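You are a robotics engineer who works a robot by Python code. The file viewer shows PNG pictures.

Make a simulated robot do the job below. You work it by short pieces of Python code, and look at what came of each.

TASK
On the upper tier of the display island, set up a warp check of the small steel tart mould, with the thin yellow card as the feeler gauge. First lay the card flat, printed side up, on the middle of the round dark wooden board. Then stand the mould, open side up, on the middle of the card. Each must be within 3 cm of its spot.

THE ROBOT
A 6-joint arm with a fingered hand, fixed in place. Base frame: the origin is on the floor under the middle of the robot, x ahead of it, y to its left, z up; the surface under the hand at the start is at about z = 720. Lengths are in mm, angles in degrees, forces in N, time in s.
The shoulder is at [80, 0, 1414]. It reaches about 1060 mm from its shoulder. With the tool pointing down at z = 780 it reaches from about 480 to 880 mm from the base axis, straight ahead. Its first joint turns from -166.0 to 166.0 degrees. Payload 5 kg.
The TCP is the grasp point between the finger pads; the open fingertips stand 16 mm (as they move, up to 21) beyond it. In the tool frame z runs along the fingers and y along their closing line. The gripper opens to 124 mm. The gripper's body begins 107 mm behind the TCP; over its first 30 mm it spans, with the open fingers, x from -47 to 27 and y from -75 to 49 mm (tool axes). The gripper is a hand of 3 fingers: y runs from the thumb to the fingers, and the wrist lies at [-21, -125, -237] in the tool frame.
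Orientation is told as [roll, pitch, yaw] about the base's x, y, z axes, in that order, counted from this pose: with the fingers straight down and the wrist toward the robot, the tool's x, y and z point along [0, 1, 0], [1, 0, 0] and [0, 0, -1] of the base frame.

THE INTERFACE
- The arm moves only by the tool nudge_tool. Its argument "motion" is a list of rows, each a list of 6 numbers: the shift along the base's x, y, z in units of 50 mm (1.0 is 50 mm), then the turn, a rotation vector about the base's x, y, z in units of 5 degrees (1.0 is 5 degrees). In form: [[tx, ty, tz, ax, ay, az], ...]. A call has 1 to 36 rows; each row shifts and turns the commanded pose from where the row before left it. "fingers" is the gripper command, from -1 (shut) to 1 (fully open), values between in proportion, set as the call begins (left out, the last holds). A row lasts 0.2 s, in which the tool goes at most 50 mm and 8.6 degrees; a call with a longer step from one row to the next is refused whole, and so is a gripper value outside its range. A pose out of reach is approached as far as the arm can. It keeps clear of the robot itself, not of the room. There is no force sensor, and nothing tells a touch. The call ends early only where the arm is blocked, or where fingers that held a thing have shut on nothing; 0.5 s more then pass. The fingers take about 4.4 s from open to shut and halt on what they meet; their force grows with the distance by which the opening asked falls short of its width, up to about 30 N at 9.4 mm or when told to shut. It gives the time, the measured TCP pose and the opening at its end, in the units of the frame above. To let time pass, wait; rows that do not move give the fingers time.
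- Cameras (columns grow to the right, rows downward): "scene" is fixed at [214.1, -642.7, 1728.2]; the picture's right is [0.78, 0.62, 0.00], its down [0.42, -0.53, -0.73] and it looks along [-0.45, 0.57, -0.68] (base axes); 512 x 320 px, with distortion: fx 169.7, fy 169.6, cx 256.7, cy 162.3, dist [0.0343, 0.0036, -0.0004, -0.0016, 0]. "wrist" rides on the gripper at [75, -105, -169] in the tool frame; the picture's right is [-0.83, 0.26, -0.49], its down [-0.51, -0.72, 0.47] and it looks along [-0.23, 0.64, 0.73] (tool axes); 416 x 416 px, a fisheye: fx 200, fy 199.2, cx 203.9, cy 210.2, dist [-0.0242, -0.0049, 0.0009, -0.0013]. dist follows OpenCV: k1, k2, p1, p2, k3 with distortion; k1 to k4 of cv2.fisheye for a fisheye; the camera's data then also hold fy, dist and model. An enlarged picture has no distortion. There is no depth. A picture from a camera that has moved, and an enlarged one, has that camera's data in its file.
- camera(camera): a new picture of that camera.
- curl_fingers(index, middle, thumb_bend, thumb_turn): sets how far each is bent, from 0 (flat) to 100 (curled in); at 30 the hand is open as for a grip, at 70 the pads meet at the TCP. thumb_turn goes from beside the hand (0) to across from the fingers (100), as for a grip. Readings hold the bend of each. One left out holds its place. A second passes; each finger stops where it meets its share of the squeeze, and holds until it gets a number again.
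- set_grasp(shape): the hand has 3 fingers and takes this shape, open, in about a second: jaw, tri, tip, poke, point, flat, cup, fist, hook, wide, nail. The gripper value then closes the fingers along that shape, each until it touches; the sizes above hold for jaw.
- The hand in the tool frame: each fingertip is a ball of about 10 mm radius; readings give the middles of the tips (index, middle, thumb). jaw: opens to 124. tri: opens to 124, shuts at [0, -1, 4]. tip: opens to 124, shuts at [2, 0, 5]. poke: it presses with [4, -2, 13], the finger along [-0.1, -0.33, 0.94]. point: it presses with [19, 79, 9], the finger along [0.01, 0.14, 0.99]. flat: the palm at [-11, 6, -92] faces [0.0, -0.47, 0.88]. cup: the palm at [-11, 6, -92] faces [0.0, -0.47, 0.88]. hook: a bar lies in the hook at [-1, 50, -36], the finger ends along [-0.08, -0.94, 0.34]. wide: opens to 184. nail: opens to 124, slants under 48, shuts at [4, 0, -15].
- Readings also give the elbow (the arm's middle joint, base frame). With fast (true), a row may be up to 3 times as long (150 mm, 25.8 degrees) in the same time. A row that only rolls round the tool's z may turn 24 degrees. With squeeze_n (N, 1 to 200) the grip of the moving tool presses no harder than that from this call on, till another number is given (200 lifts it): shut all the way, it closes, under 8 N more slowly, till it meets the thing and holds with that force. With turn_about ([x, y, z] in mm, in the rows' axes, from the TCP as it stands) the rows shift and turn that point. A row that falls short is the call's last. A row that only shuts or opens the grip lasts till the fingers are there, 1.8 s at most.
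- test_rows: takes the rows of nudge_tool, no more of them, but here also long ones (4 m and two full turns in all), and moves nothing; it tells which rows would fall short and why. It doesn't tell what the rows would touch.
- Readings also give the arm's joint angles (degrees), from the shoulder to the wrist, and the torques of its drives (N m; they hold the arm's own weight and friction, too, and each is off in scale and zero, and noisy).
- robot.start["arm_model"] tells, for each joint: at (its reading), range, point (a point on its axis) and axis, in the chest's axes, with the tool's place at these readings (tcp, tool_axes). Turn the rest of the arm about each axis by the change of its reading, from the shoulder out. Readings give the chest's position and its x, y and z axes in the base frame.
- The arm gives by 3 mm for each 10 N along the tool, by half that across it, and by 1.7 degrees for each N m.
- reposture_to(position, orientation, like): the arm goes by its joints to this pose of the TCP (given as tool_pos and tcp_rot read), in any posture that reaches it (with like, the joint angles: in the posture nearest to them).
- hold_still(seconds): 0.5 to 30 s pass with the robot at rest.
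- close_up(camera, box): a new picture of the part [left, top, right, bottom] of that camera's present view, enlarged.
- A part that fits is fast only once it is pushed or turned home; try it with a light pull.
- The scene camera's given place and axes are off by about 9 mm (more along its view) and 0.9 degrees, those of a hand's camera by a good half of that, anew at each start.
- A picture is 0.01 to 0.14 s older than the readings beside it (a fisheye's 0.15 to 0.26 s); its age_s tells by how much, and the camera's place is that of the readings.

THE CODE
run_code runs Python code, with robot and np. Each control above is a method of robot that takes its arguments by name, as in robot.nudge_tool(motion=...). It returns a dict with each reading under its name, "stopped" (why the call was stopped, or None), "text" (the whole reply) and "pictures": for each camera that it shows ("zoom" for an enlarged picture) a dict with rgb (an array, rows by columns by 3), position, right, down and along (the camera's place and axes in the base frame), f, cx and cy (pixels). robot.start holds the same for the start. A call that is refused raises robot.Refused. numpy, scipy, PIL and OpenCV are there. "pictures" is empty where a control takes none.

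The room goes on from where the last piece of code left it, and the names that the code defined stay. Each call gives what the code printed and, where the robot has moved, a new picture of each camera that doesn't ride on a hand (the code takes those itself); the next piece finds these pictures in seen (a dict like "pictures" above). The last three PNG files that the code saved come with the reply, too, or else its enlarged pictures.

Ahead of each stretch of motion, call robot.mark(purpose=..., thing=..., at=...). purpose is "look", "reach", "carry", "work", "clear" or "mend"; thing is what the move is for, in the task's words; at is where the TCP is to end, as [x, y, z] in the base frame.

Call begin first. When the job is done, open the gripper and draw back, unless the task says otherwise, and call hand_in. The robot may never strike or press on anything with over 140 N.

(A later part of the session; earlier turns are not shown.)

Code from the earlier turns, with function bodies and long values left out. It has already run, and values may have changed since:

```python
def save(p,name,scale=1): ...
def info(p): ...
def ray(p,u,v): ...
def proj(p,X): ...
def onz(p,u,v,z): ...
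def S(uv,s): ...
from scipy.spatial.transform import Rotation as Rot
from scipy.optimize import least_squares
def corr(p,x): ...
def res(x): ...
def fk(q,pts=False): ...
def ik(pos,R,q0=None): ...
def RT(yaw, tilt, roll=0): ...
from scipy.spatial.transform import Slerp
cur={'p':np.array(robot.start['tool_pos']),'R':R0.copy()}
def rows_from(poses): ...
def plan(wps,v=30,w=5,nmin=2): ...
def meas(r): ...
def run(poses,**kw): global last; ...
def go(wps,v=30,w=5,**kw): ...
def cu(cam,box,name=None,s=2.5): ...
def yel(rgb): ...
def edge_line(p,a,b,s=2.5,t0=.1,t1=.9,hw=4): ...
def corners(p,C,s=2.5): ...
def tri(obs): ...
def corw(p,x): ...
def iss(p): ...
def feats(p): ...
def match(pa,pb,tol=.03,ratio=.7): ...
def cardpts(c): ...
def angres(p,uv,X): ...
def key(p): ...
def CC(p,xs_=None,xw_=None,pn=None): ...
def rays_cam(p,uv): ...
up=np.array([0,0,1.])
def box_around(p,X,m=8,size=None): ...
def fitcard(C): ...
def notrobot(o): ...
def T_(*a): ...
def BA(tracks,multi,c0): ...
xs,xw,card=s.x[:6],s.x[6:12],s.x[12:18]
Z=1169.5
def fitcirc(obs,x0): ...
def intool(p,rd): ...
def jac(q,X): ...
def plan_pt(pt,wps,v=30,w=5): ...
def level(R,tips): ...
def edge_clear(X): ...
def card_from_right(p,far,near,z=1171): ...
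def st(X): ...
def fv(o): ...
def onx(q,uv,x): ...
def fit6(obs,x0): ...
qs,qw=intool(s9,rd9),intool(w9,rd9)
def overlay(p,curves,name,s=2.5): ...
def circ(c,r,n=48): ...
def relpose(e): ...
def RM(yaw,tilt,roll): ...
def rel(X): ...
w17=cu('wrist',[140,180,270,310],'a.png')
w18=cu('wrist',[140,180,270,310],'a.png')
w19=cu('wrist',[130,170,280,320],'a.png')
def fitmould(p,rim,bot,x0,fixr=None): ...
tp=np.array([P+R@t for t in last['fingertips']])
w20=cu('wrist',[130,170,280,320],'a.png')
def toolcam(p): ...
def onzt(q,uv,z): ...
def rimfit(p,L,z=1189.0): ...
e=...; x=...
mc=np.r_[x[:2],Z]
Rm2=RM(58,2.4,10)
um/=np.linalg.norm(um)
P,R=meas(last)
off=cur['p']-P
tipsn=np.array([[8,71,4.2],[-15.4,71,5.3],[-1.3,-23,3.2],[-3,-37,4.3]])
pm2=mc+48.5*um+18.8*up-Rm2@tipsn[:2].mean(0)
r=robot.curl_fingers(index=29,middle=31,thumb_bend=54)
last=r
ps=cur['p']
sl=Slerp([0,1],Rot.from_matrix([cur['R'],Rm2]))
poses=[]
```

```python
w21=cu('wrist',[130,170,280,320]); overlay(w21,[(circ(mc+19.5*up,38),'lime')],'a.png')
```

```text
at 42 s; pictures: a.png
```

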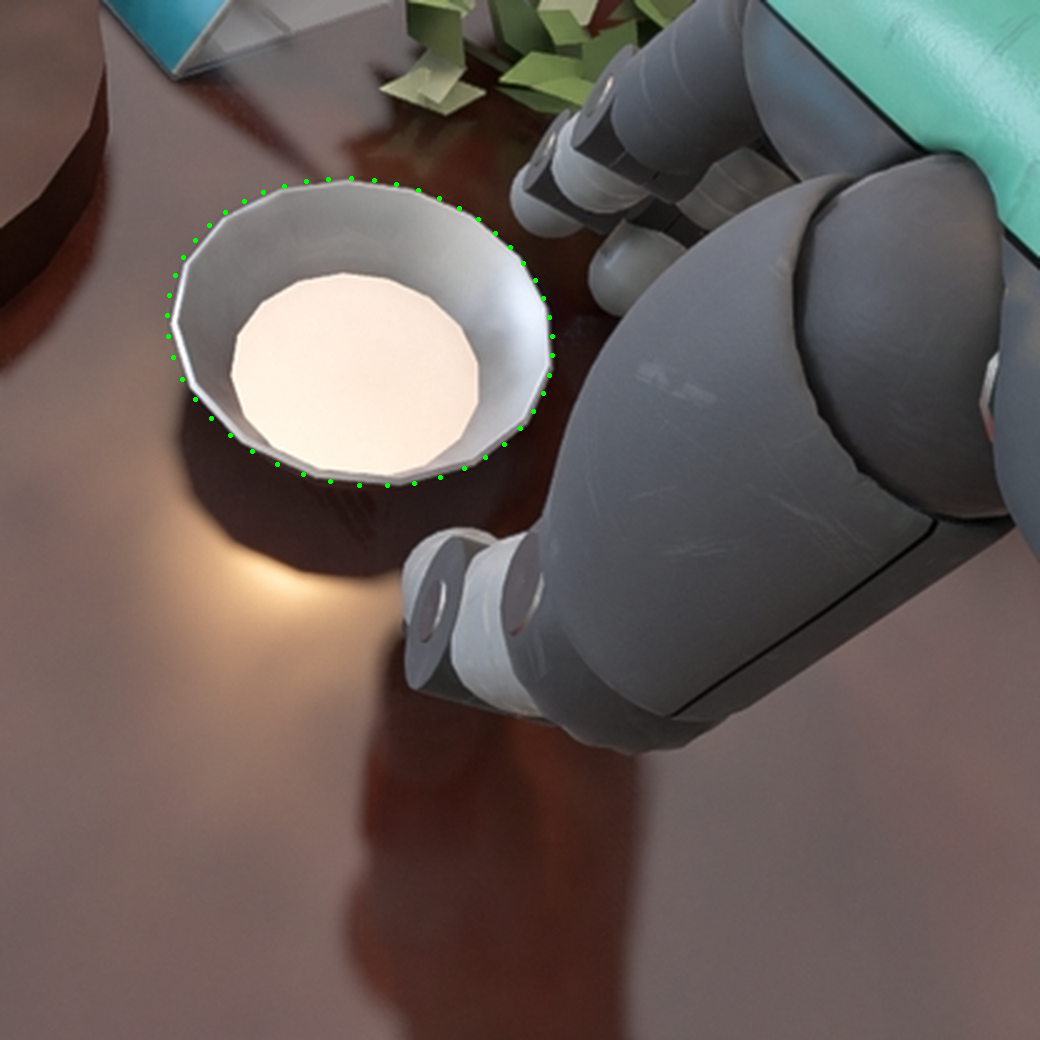

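```python
robot.mark(purpose='mend',thing='small steel tart mould',at=[float(v) for v in pm2])
r=run(poses,squeeze_n=4); rd22=last
P,R=meas(last); print(rel([P+R@t for t in last['fingertips']]))
w22=cu('wrist',[140,180,270,310]); overlay(w22,[(circ(mc+19.5*up,38),'lime'),([P+R@t for t in last['fingertips']],'red')],'a.png')
s22=cu('scene',[420,102,460,127],'b.png')
```

```text
stopped None t 44.9 pos [ 415.9  852.3 1189.1] err [-1.4  0.1 -1.9] rot [10.0, -2.4, 57.9] roterr [-0.   0.  -0.1] open 95.4 
 q [-65.8, 74.7, 0.0, 32.6, 3.2, -67.1, 10.9] tq [-0.66, 36.9, -0.01, 10.1, 0.33, 1.61, -0.07] 
 tips [[9.4, 74.5, 1.4], [-15.9, 70.4, 4.8], [-1.9, -35.1, 3.5]] bend [28.0, 31.0, 50.0, 100.0]
[[ 51.36  11.75  22.97  52.69]
 [ 47.55 -12.56  15.07  49.18]
 [-57.99   1.18  14.36  58.  ]]
at 45 s; pictures: scene, a.png, b.png
```

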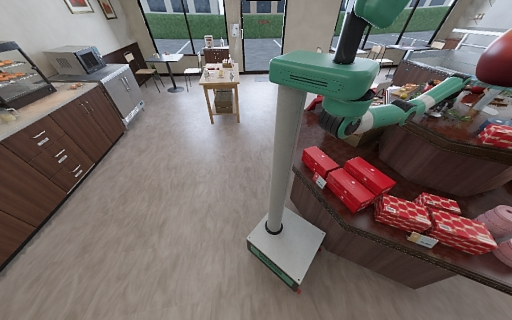

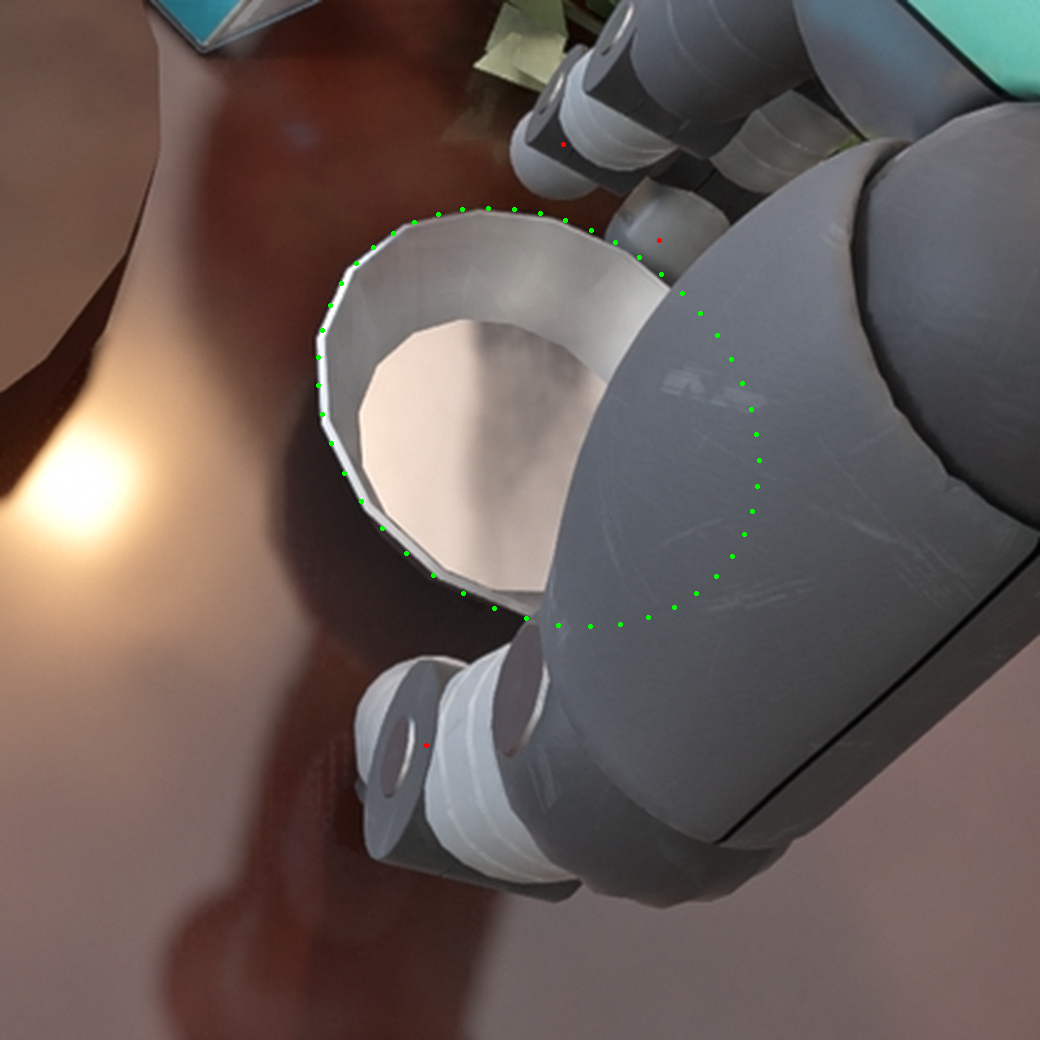

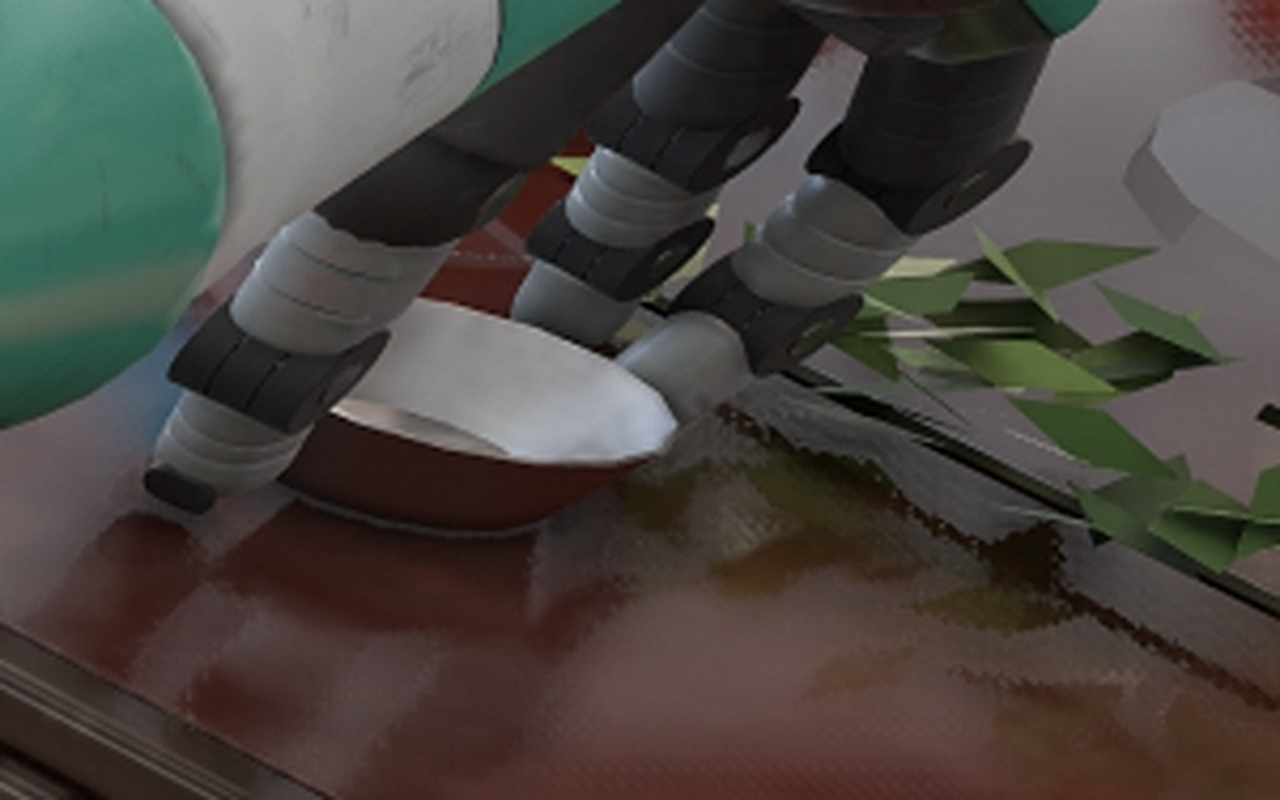

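```python
pe=cur['p']+1.6*up
robot.mark(purpose='reach',thing='small steel tart mould',at=[float(v) for v in pe])
r=run([(pe,Rm2)])
r=robot.curl_fingers(index=31,thumb_bend=62); last=r; print(r['text']); rd23=r
P,R=meas(last); print(rel([P+R@t for t in last['fingertips']]))
w23=cu('wrist',[140,180,270,310]); overlay(w23,[(circ(mc+19.5*up,38),'lime'),([P+R@t for t in last['fingertips']],'red')],'a.png')
s23=cu('scene',[420,102,460,127],'b.png')
```

```text
stopped None t 45.4 pos [ 416.1  852.5 1190.7] err [-1.2  0.3 -1.9] rot [10.1, -2.3, 58.0] roterr [-0.03  0.14  0.  ] open 95.4 
 q [-65.8, 74.9, 0.0, 32.6, 3.2, -67.2, 10.8] tq [-0.53, 37.26, -0.35, 9.28, 0.28, 1.56, -0.06] 
 tips [[9.4, 74.5, 1.4], [-15.9, 70.4, 4.8], [-1.9, -35.1, 3.5]] bend [28.0, 31.0, 50.0, 100.0]
t: 46.6
tool_pos: [416.1, 852.5, 1190.6]
tcp_rot: [10.1, -2.3, 58.0]
opening: 78.1
shape: fingers
bend: [32.0, 31.0, 48.0, 100.0]
fingertips: [[8.5, 70.3, 4.4], [-15.9, 70.4, 4.8], [-0.3, -22.5, 3.1]]
joint angles: [-65.8, 74.9, 0.0, 32.6, 3.2, -67.2, 10.8]
joint torques: [-0.53, 36.62, -0.52, 9.66, 0.31, 1.68, -0.06]
elbow: [250.1, 376.5, 1344.0]
chest position: [-0.7, 0.0, 1413.7]
chest axes: [[1.0, 0.0, 0.0], [0.0, 1.0, -0.0001], [0.0, 0.0001, 1.0]]
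[[ 47.56  11.46  21.08  48.92]
 [ 47.84 -12.49  16.42  49.45]
 [-45.16   2.57  17.09  45.23]]
at 47 s; pictures: scene, a.png, b.png
```

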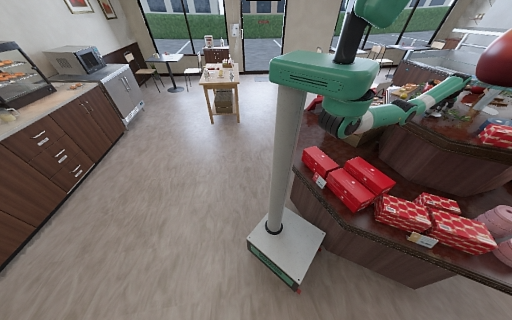

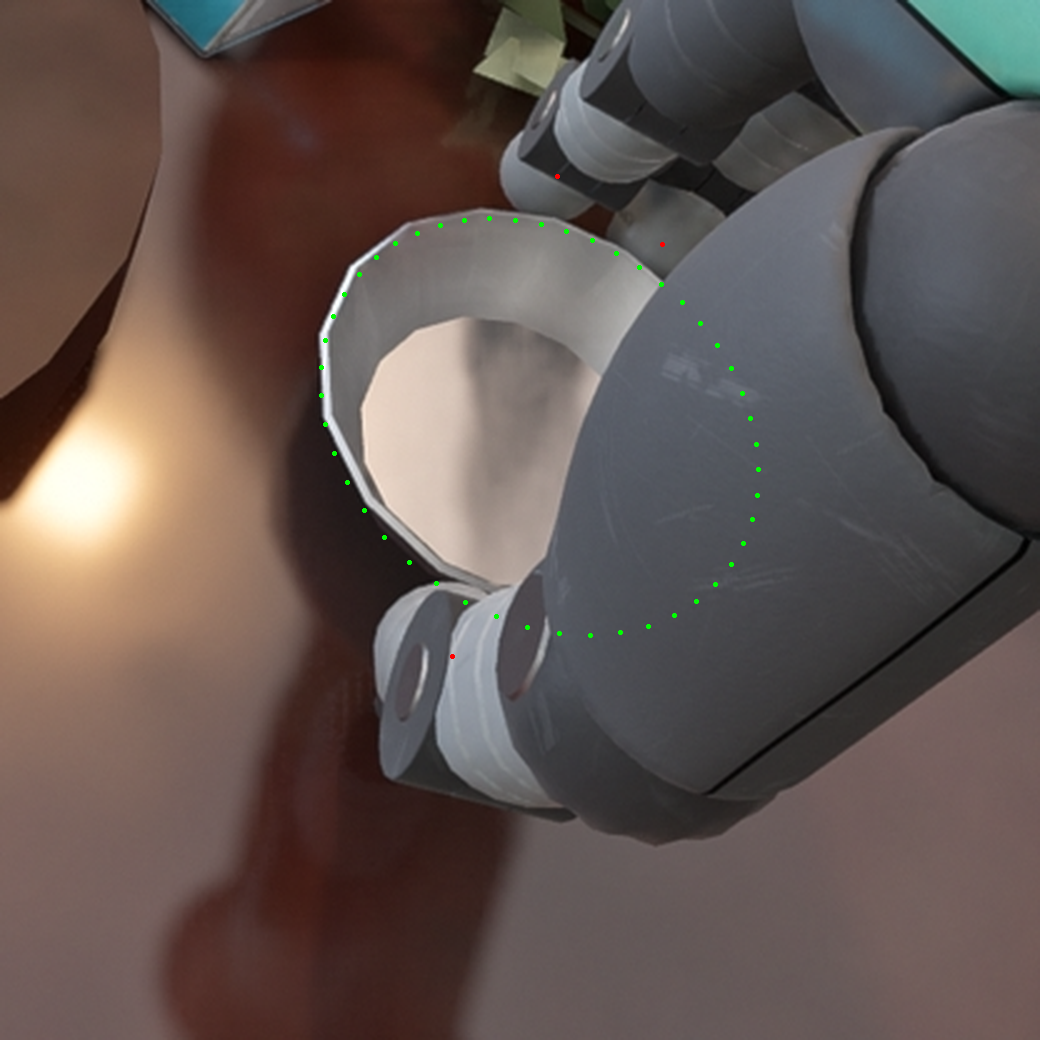

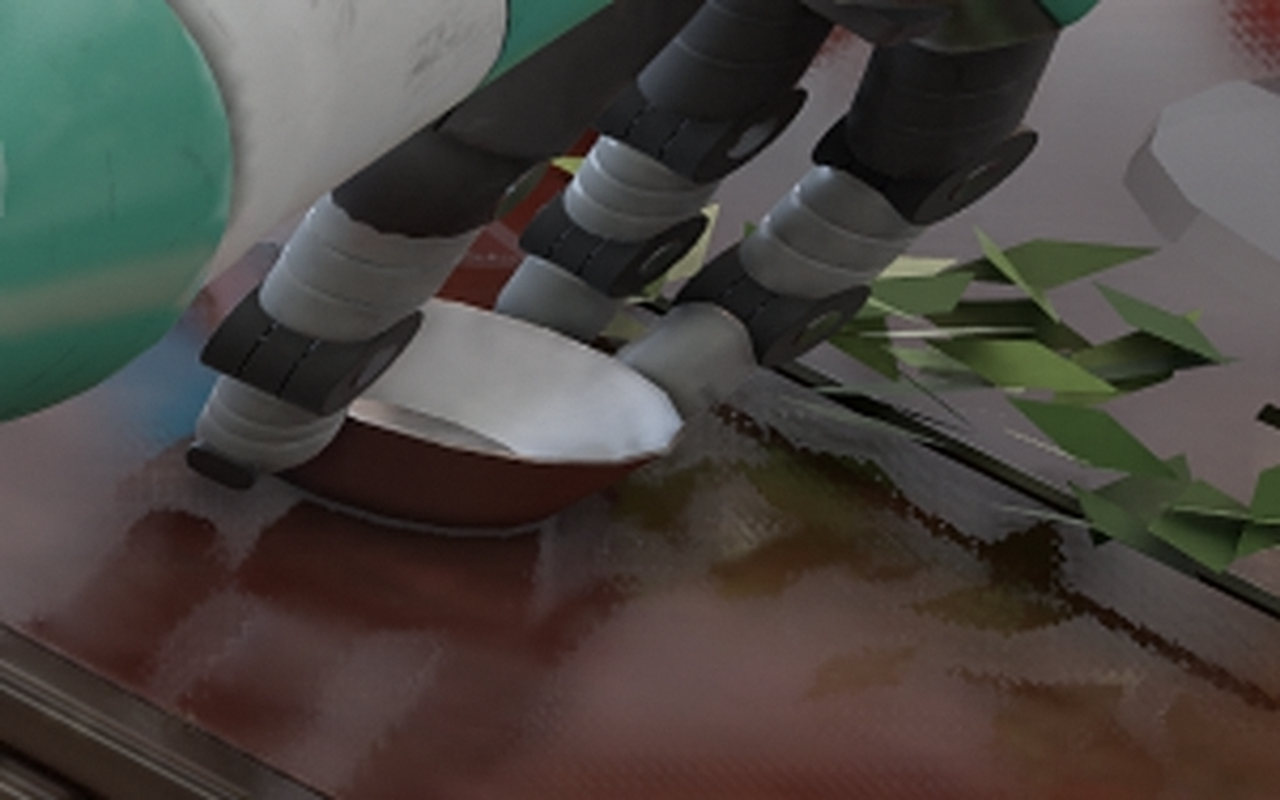

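```python
ps=cur['p']
robot.mark(purpose='carry',thing='small steel tart mould',at=[284.,923.,1213.])
r=run([(ps+h*up,Rm2) for h in (1.5,5,10,14,15)]); rd24=last
w24=cu('wrist',[140,180,270,310],'a.png')
s24=cu('scene',[420,102,460,127],'b.png')
```

```text
stopped None t 48.1 pos [ 415.1  851.2 1206. ] err [-2.2 -1.  -1.6] rot [10.0, -2.3, 57.9] roterr [-0.08  0.05 -0.1 ] open 78.0 
 q [-65.7, 75.9, 0.0, 32.9, 3.2, -68.5, 10.9] tq [-0.77, 37.54, -0.39, 9.2, 0.29, 1.72, -0.02] 
 tips [[9.1, 68.9, 4.4], [-15.9, 70.4, 4.8], [-0.3, -22.5, 3.1]] bend [32.0, 31.0, 48.0, 100.0]
at 48 s; pictures: scene, a.png, b.png
```

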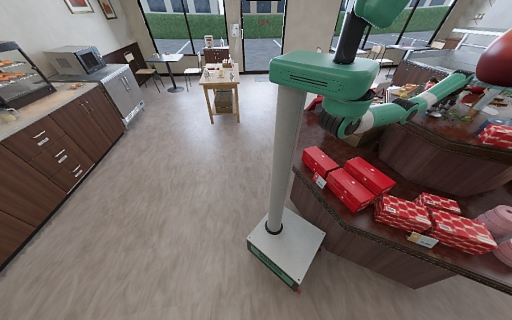

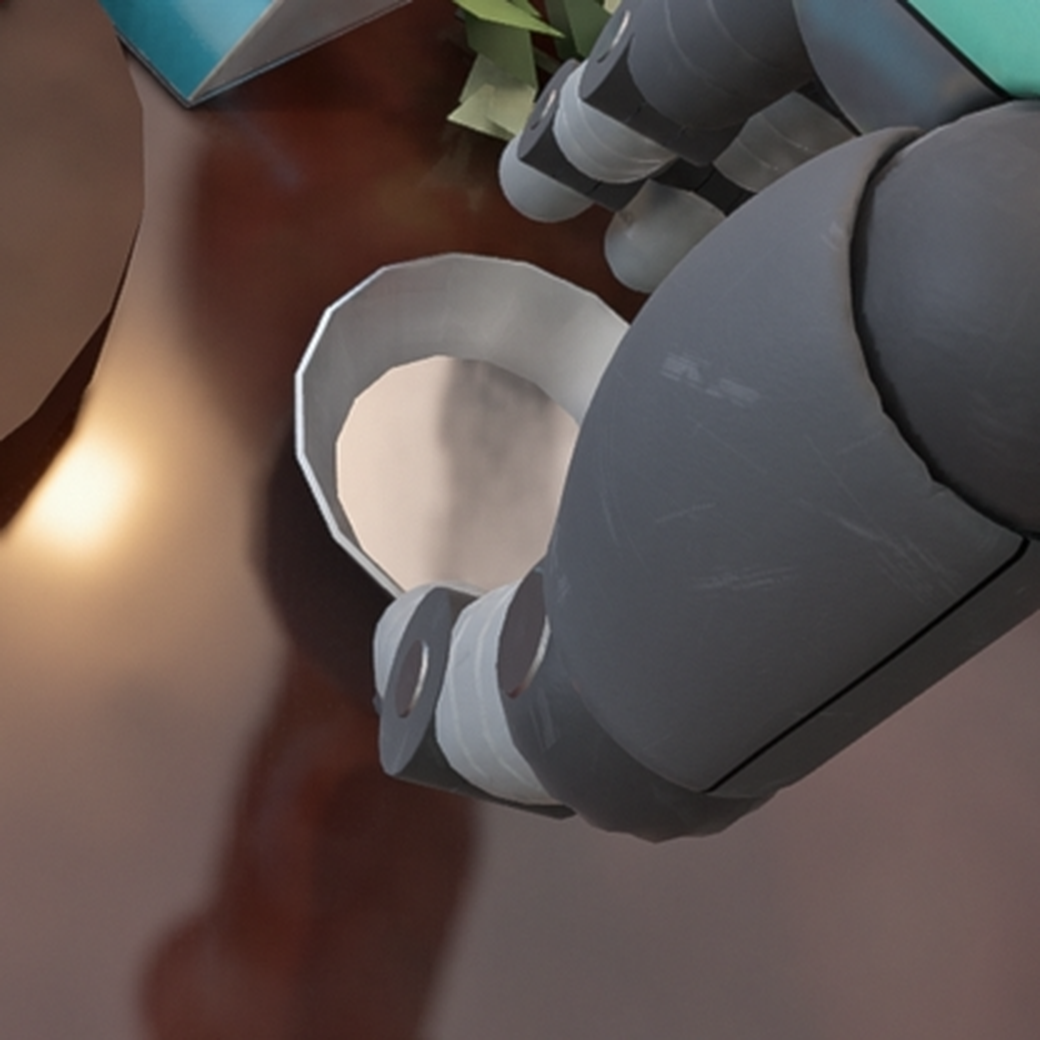

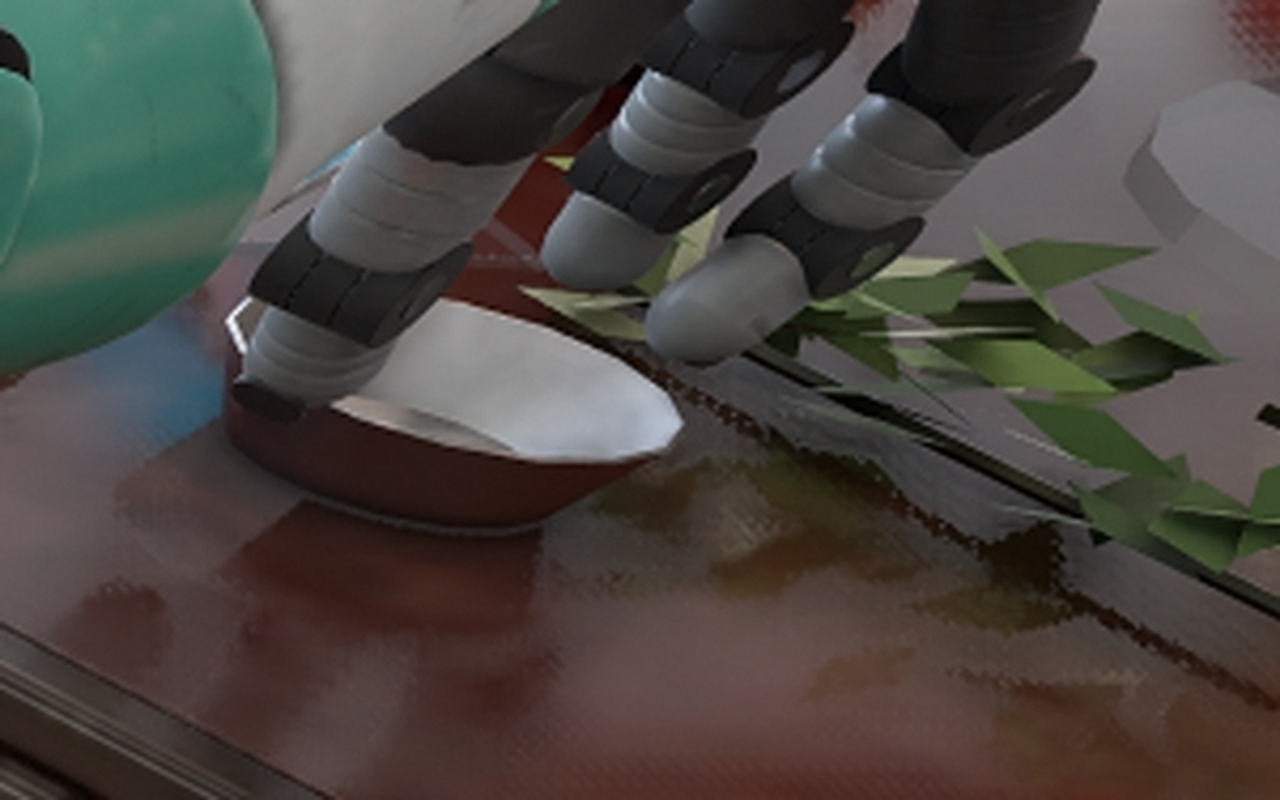

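```python
robot.mark(purpose='mend',thing='small steel tart mould',at=[float(v) for v in ps])
pd_=ps-0.4*um-0.6*up
r=run([(pd_+h*up,Rm2) for h in (12,7,3,.8,0)])
mc=mc+1.8*um
P,R=meas(last); print(rel([P+R@t for t in last['fingertips']]))
w25=cu('wrist',[140,180,270,310],'a.png')
s25=cu('scene',[420,102,460,127],'b.png')
```

```text
stopped None t 49.5 pos [ 415.5  851.8 1190.5] err [-1.6 -0.1 -1.5] rot [10.1, -2.3, 58.0] roterr [-0.03  0.14  0.  ] open 79.2 
 q [-65.8, 74.8, 0.0, 32.6, 3.2, -67.1, 10.8] tq [-0.76, 37.13, -0.16, 9.74, 0.29, 1.6, 0.02] 
 tips [[8.8, 70.1, 4.6], [-15.9, 70.4, 4.8], [-0.8, -23.9, 3.9]] bend [31.0, 31.0, 48.0, 100.0]
[[ 44.65  11.93  20.83  46.22]
 [ 45.13 -12.35  16.32  46.79]
 [-49.23   2.35  16.06  49.29]]
at 49 s; pictures: scene, a.png, b.png
```

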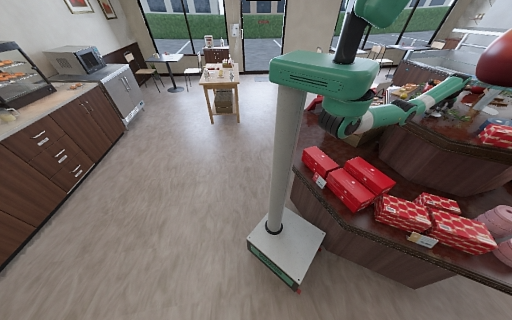

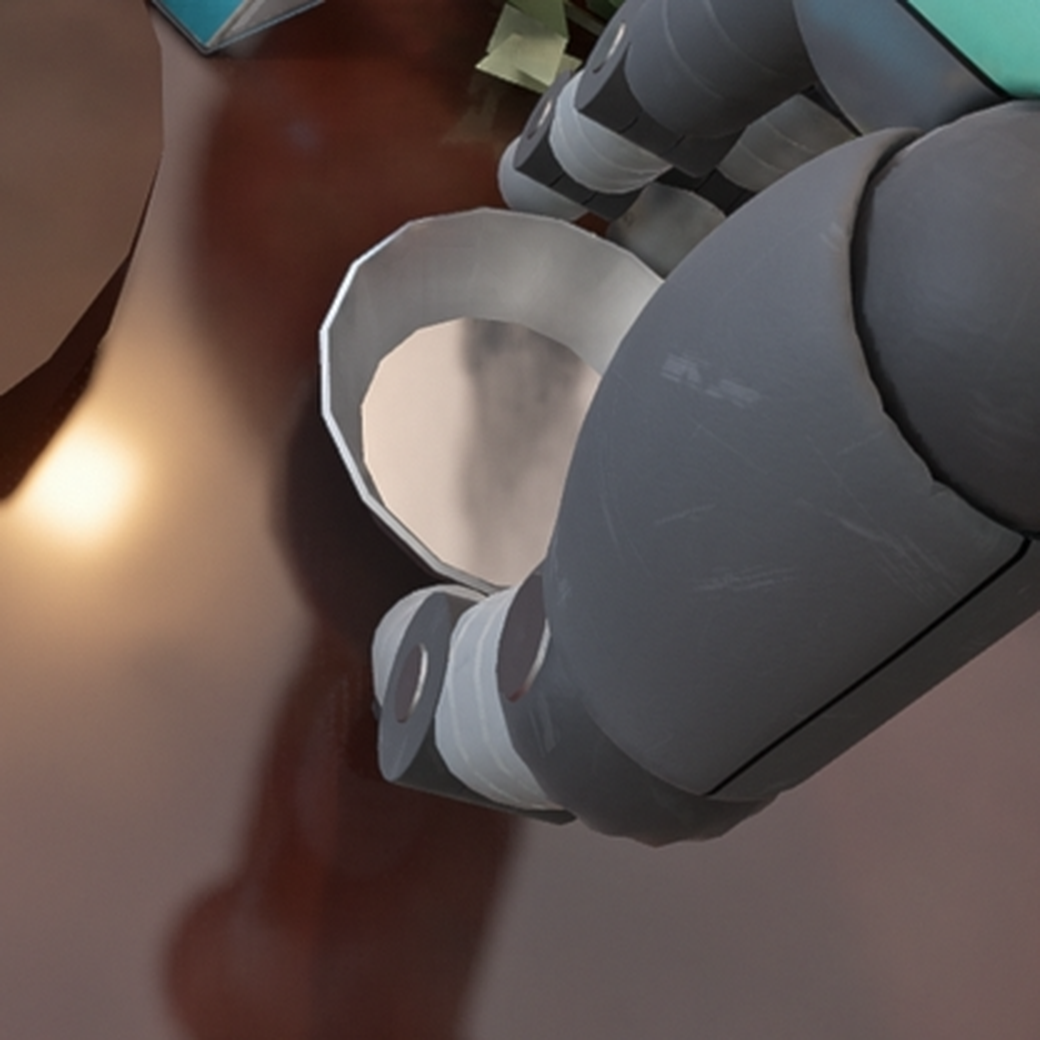

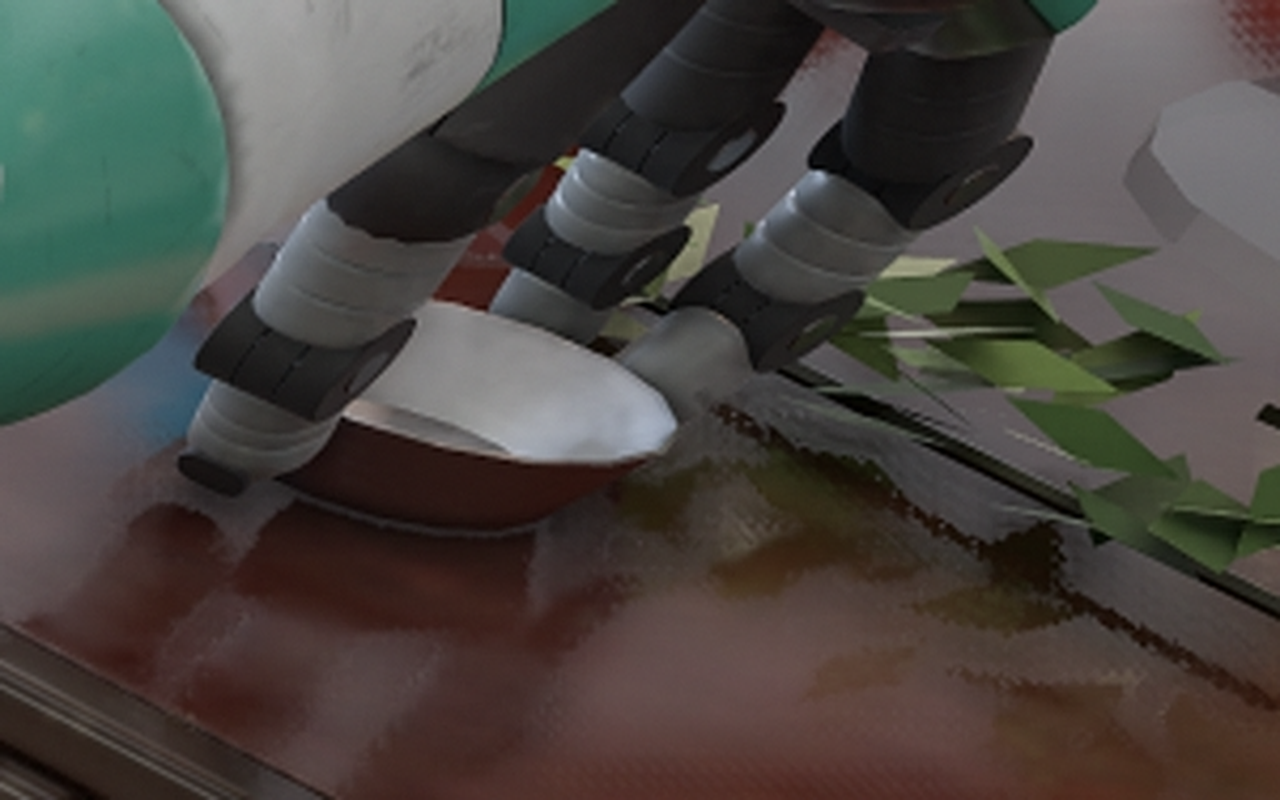

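```python
r=robot.curl_fingers(thumb_bend=65); last=r; print(r['text']); rd26=r
P,R=meas(last); print(rel([P+R@t for t in last['fingertips']]))
w26=cu('wrist',[140,180,270,310],'a.png')
s26=cu('scene',[420,102,460,127],'b.png')
```

```text
t: 50.4
tool_pos: [415.5, 852.0, 1190.5]
tcp_rot: [10.1, -2.3, 58.0]
opening: 74.1
shape: fingers
bend: [30.0, 31.0, 64.0, 100.0]
fingertips: [[7.8, 69.7, 3.9], [-15.9, 70.4, 4.8], [0.1, -17.8, 2.0]]
joint angles: [-65.8, 74.8, 0.0, 32.6, 3.2, -67.1, 10.8]
joint torques: [-0.4, 36.1, -0.37, 9.6, 0.3, 1.58, -0.06]
elbow: [250.8, 374.5, 1343.5]
chest position: [-0.7, 0.0, 1413.7]
chest axes: [[1.0, 0.0, 0.0], [0.0, 1.0, -0.0001], [0.0, 0.0001, 1.0]]
[[ 44.4   10.93  21.33  45.73]
 [ 45.3  -12.25  16.32  46.93]
 [-43.05   3.01  18.34  43.15]]
at 50 s; pictures: scene, a.png, b.png
```

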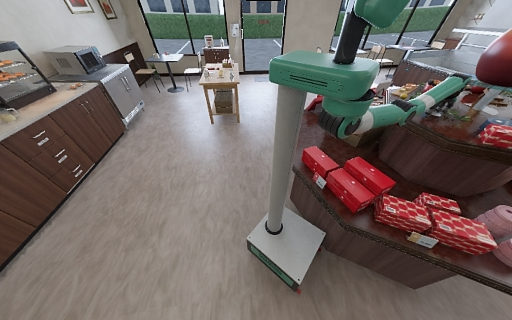

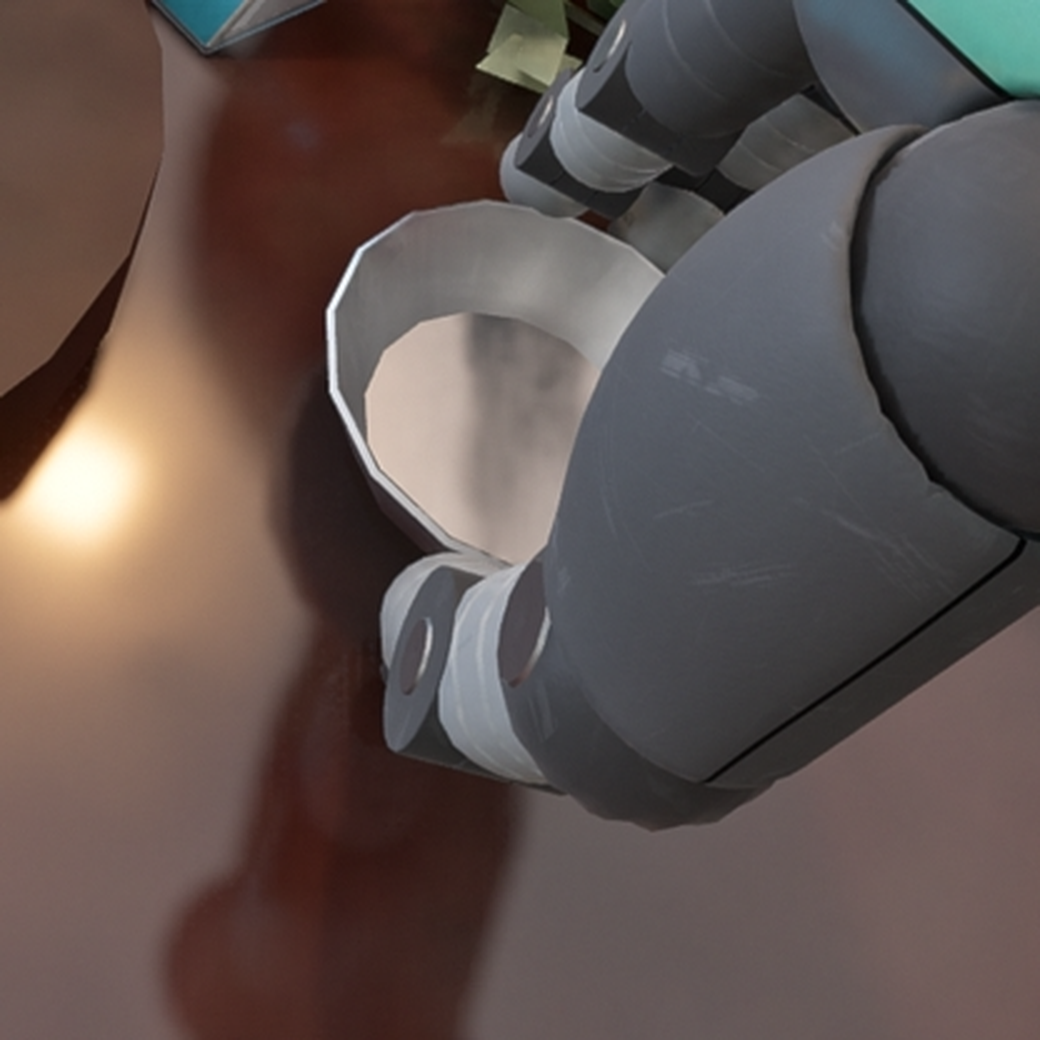

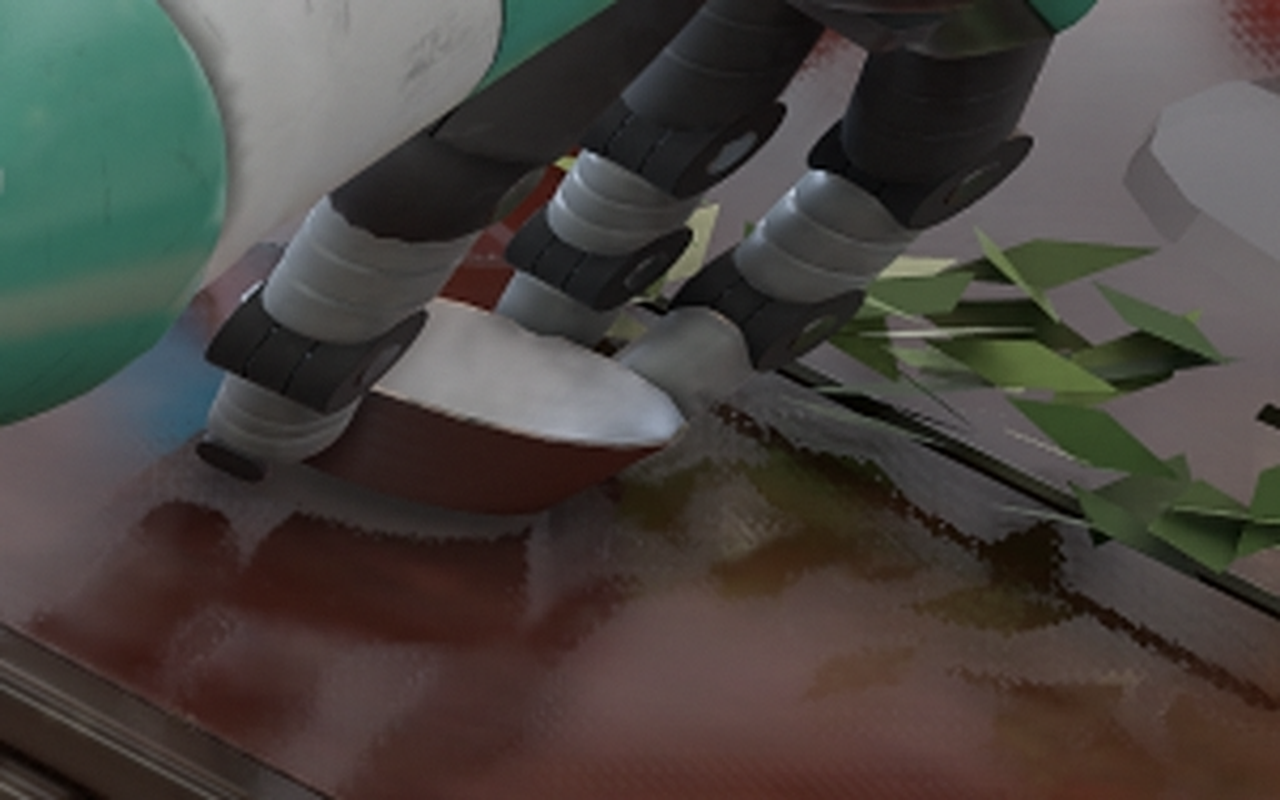

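```python
ps=cur['p']
robot.mark(purpose='carry',thing='small steel tart mould',at=[284.,923.,1213.])
r=run([(ps+h*up,Rm2) for h in (1.5,5,10,14,15)]); rd27=last
w27=cu('wrist',[140,180,270,310],'a.png')
s27=cu('scene',[420,102,460,127],'b.png')
```

```text
stopped None t 51.9 pos [ 416.4  852.7 1204.8] err [-0.7  0.8 -2.2] rot [10.1, -2.3, 58.0] roterr [-0.03  0.14  0.  ] open 67.3 
 q [-65.7, 75.8, 0.0, 32.7, 3.2, -68.3, 10.9] tq [-0.28, 36.77, -0.27, 9.38, 0.33, 1.71, -0.03] 
 tips [[8.8, 65.9, 5.8], [-15.9, 70.4, 4.8], [0.2, -15.7, 1.8]] bend [32.0, 31.0, 65.0, 100.0]
at 52 s; pictures: scene, a.png, b.png
```

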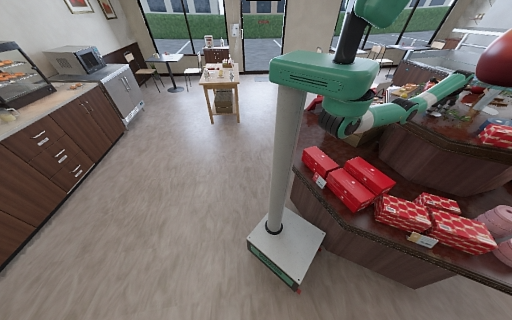

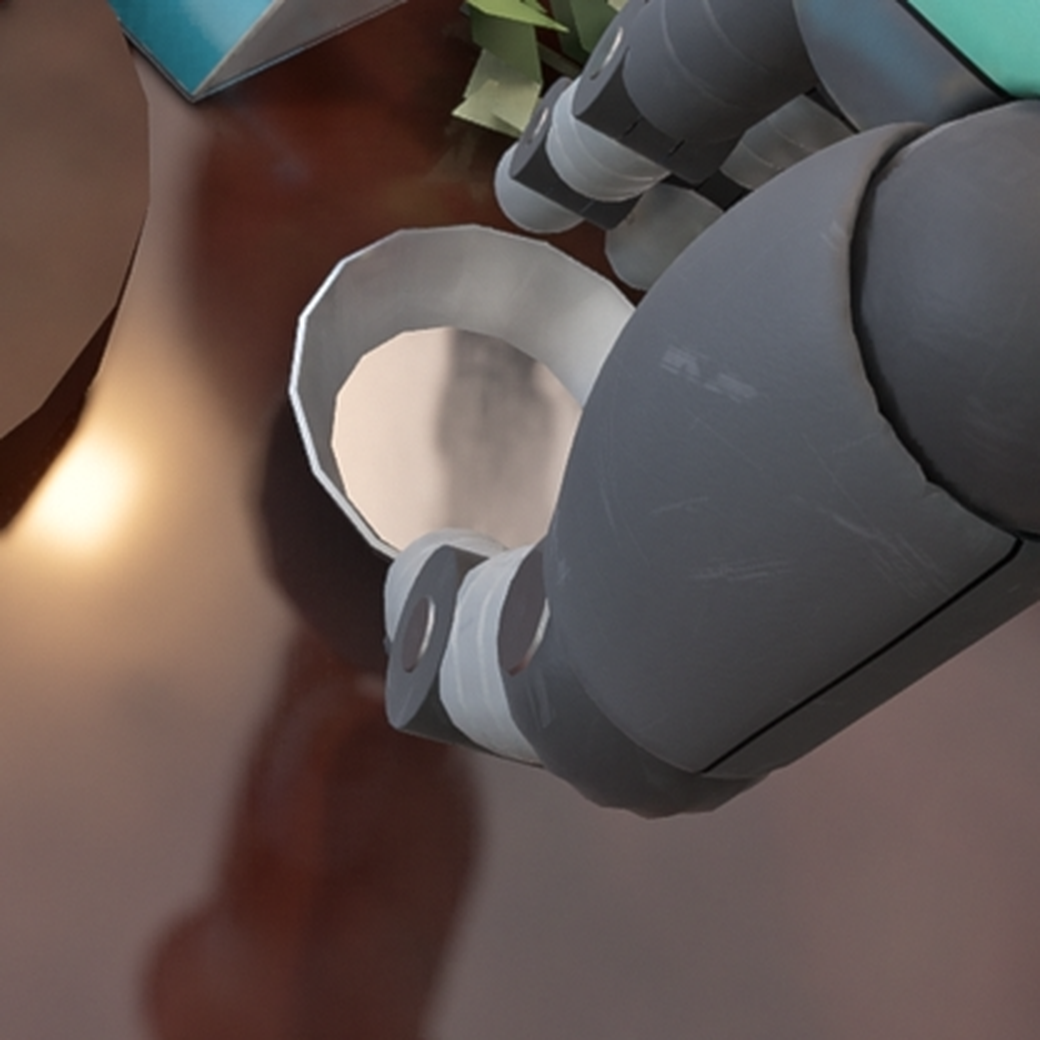

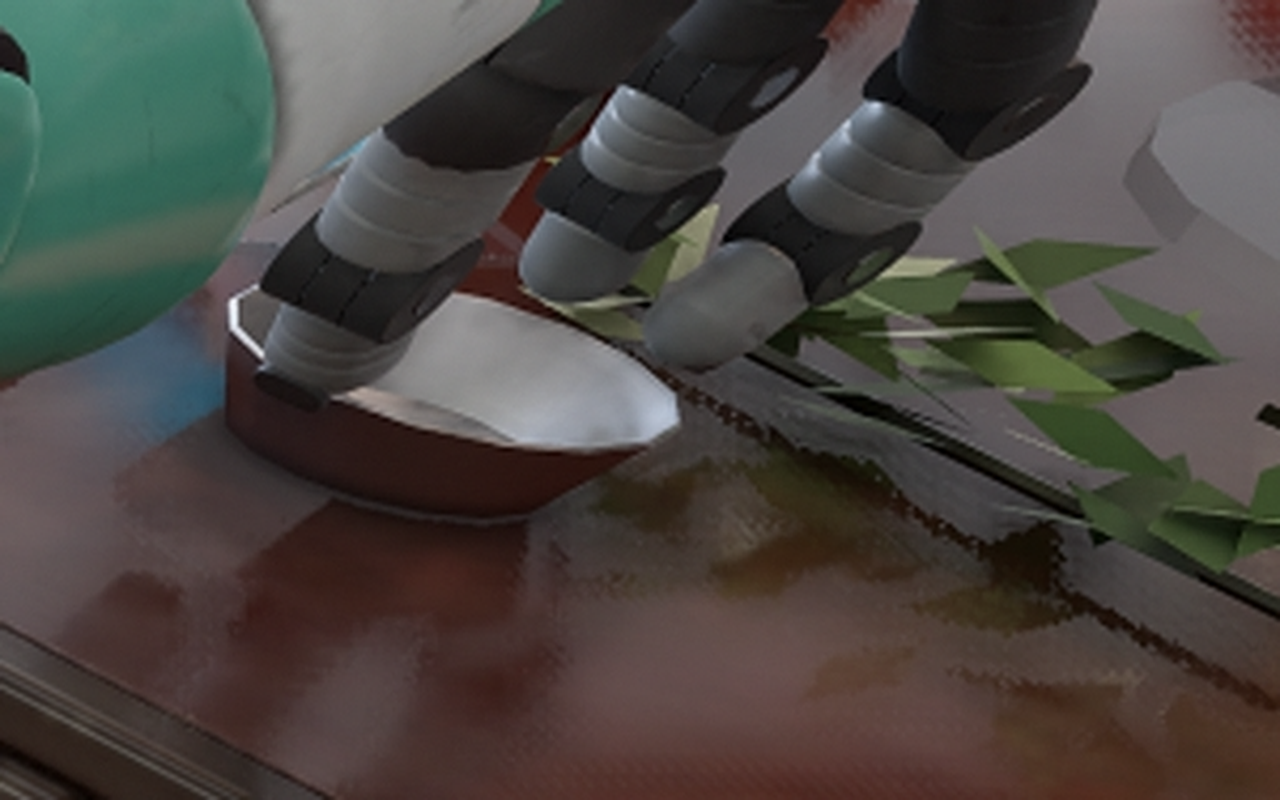

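```python
x,e=rimfit(w27,[(288,390),(300,316),(340,260),(401,229),(473,224),(548,242),(611,282),(312,472),(368,543)]); print(x,e)
print(rimfit(s27,[(229,300),(231,330),(460,292),(545,317),(628,355),(674,395),(680,425),(646,447),(575,452),(490,443),(400,419)]))
mc=np.r_[x[:2],Z]
Rw=RT(60,12); um=Rw@[0,1,0]; um[2]=0; um/=np.linalg.norm(um); vm=np.array([-um[1],um[0],0])
P,R=meas(last); off=np.array([1.3,-.2,1.7])
shut=np.array([[8.3,11,4.6],[-15.8,11.5,5],[0,-12.5,3.3]])
pw=mc-46.3*um+3.2*vm+14.3*up-Rw@shut[2]
print(pw,rel([pw+Rw@t for t in shut]))
ps=cur['p']; ph=pw+off+20*up-1*um; print(ph-ps)
sl=Slerp([0,1],Rot.from_matrix([cur['R'],Rw])); poses=[]
n=16
for i in range(1,n+1):
    t=i/n; e=1-(1-t)**2.5
    poses.append((ps+(ph-ps)*e+up*10*min(1,i/2)*min(1,(n-i)/7),sl(e).as_matrix()))
print(robot.test_rows(motion=rows_from(poses))['text'])
robot.mark(purpose='mend',thing='small steel tart mould',at=[float(v) for v in pw])
r=run(poses,fingers=fv(28),squeeze_n=10); rd28=last
P,R=meas(last); print(last['shape'],rel([P+R@t for t in last['fingertips']]))
w28=cu('wrist',[140,180,270,310]); overlay(w28,[(circ(mc+19.5*up,38),'lime'),([P+R@t for t in last['fingertips']],'red')],'a.png')
s28=cu('scene',[420,102,460,127],'b.png')
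```

```text
[430.37 879.53  37.98] 0.11076478146553402
(array([429.97, 878.77,  38.11]), np.float64(0.31418949091158344))
[ 410.21  851.02 1189.63] [[-23.04  11.5   17.91  25.75]
 [-22.47 -12.6   17.63  25.76]
 [-46.3    3.2   14.3   46.41]]
[-6.08 -1.95  4.35]
every row is in reach
fingertips at the last pose, as now bent (base frame): [[435.0, 912.0, 1218.0], [459.0, 902.0, 1220.0], [402.0, 838.0, 1205.0]]
stopped None t 55.5 pos [ 409.6  850.4 1209.9] err [-1.4  0.4 -1.4] rot [0.0, -11.7, 60.2] roterr [-0.26  0.15  0.2 ] open 30.6 
 q [-69.1, 66.1, 0.0, 51.4, -7.3, -69.2, 8.6] tq [-0.67, 35.78, -0.35, 9.21, -0.12, 1.87, 0.05] 
 tips [[8.9, 22.5, 3.6], [-15.0, 24.6, 4.6], [0.2, -25.2, 2.6]] bend [62.0, 61.0, 60.0, 100.0]
jaw [[-12.87  12.4   41.44  17.88]
 [-10.53 -11.49  40.88  15.59]
 [-59.76   3.54  32.74  59.86]]
at 56 s; pictures: scene, a.png, b.png
```

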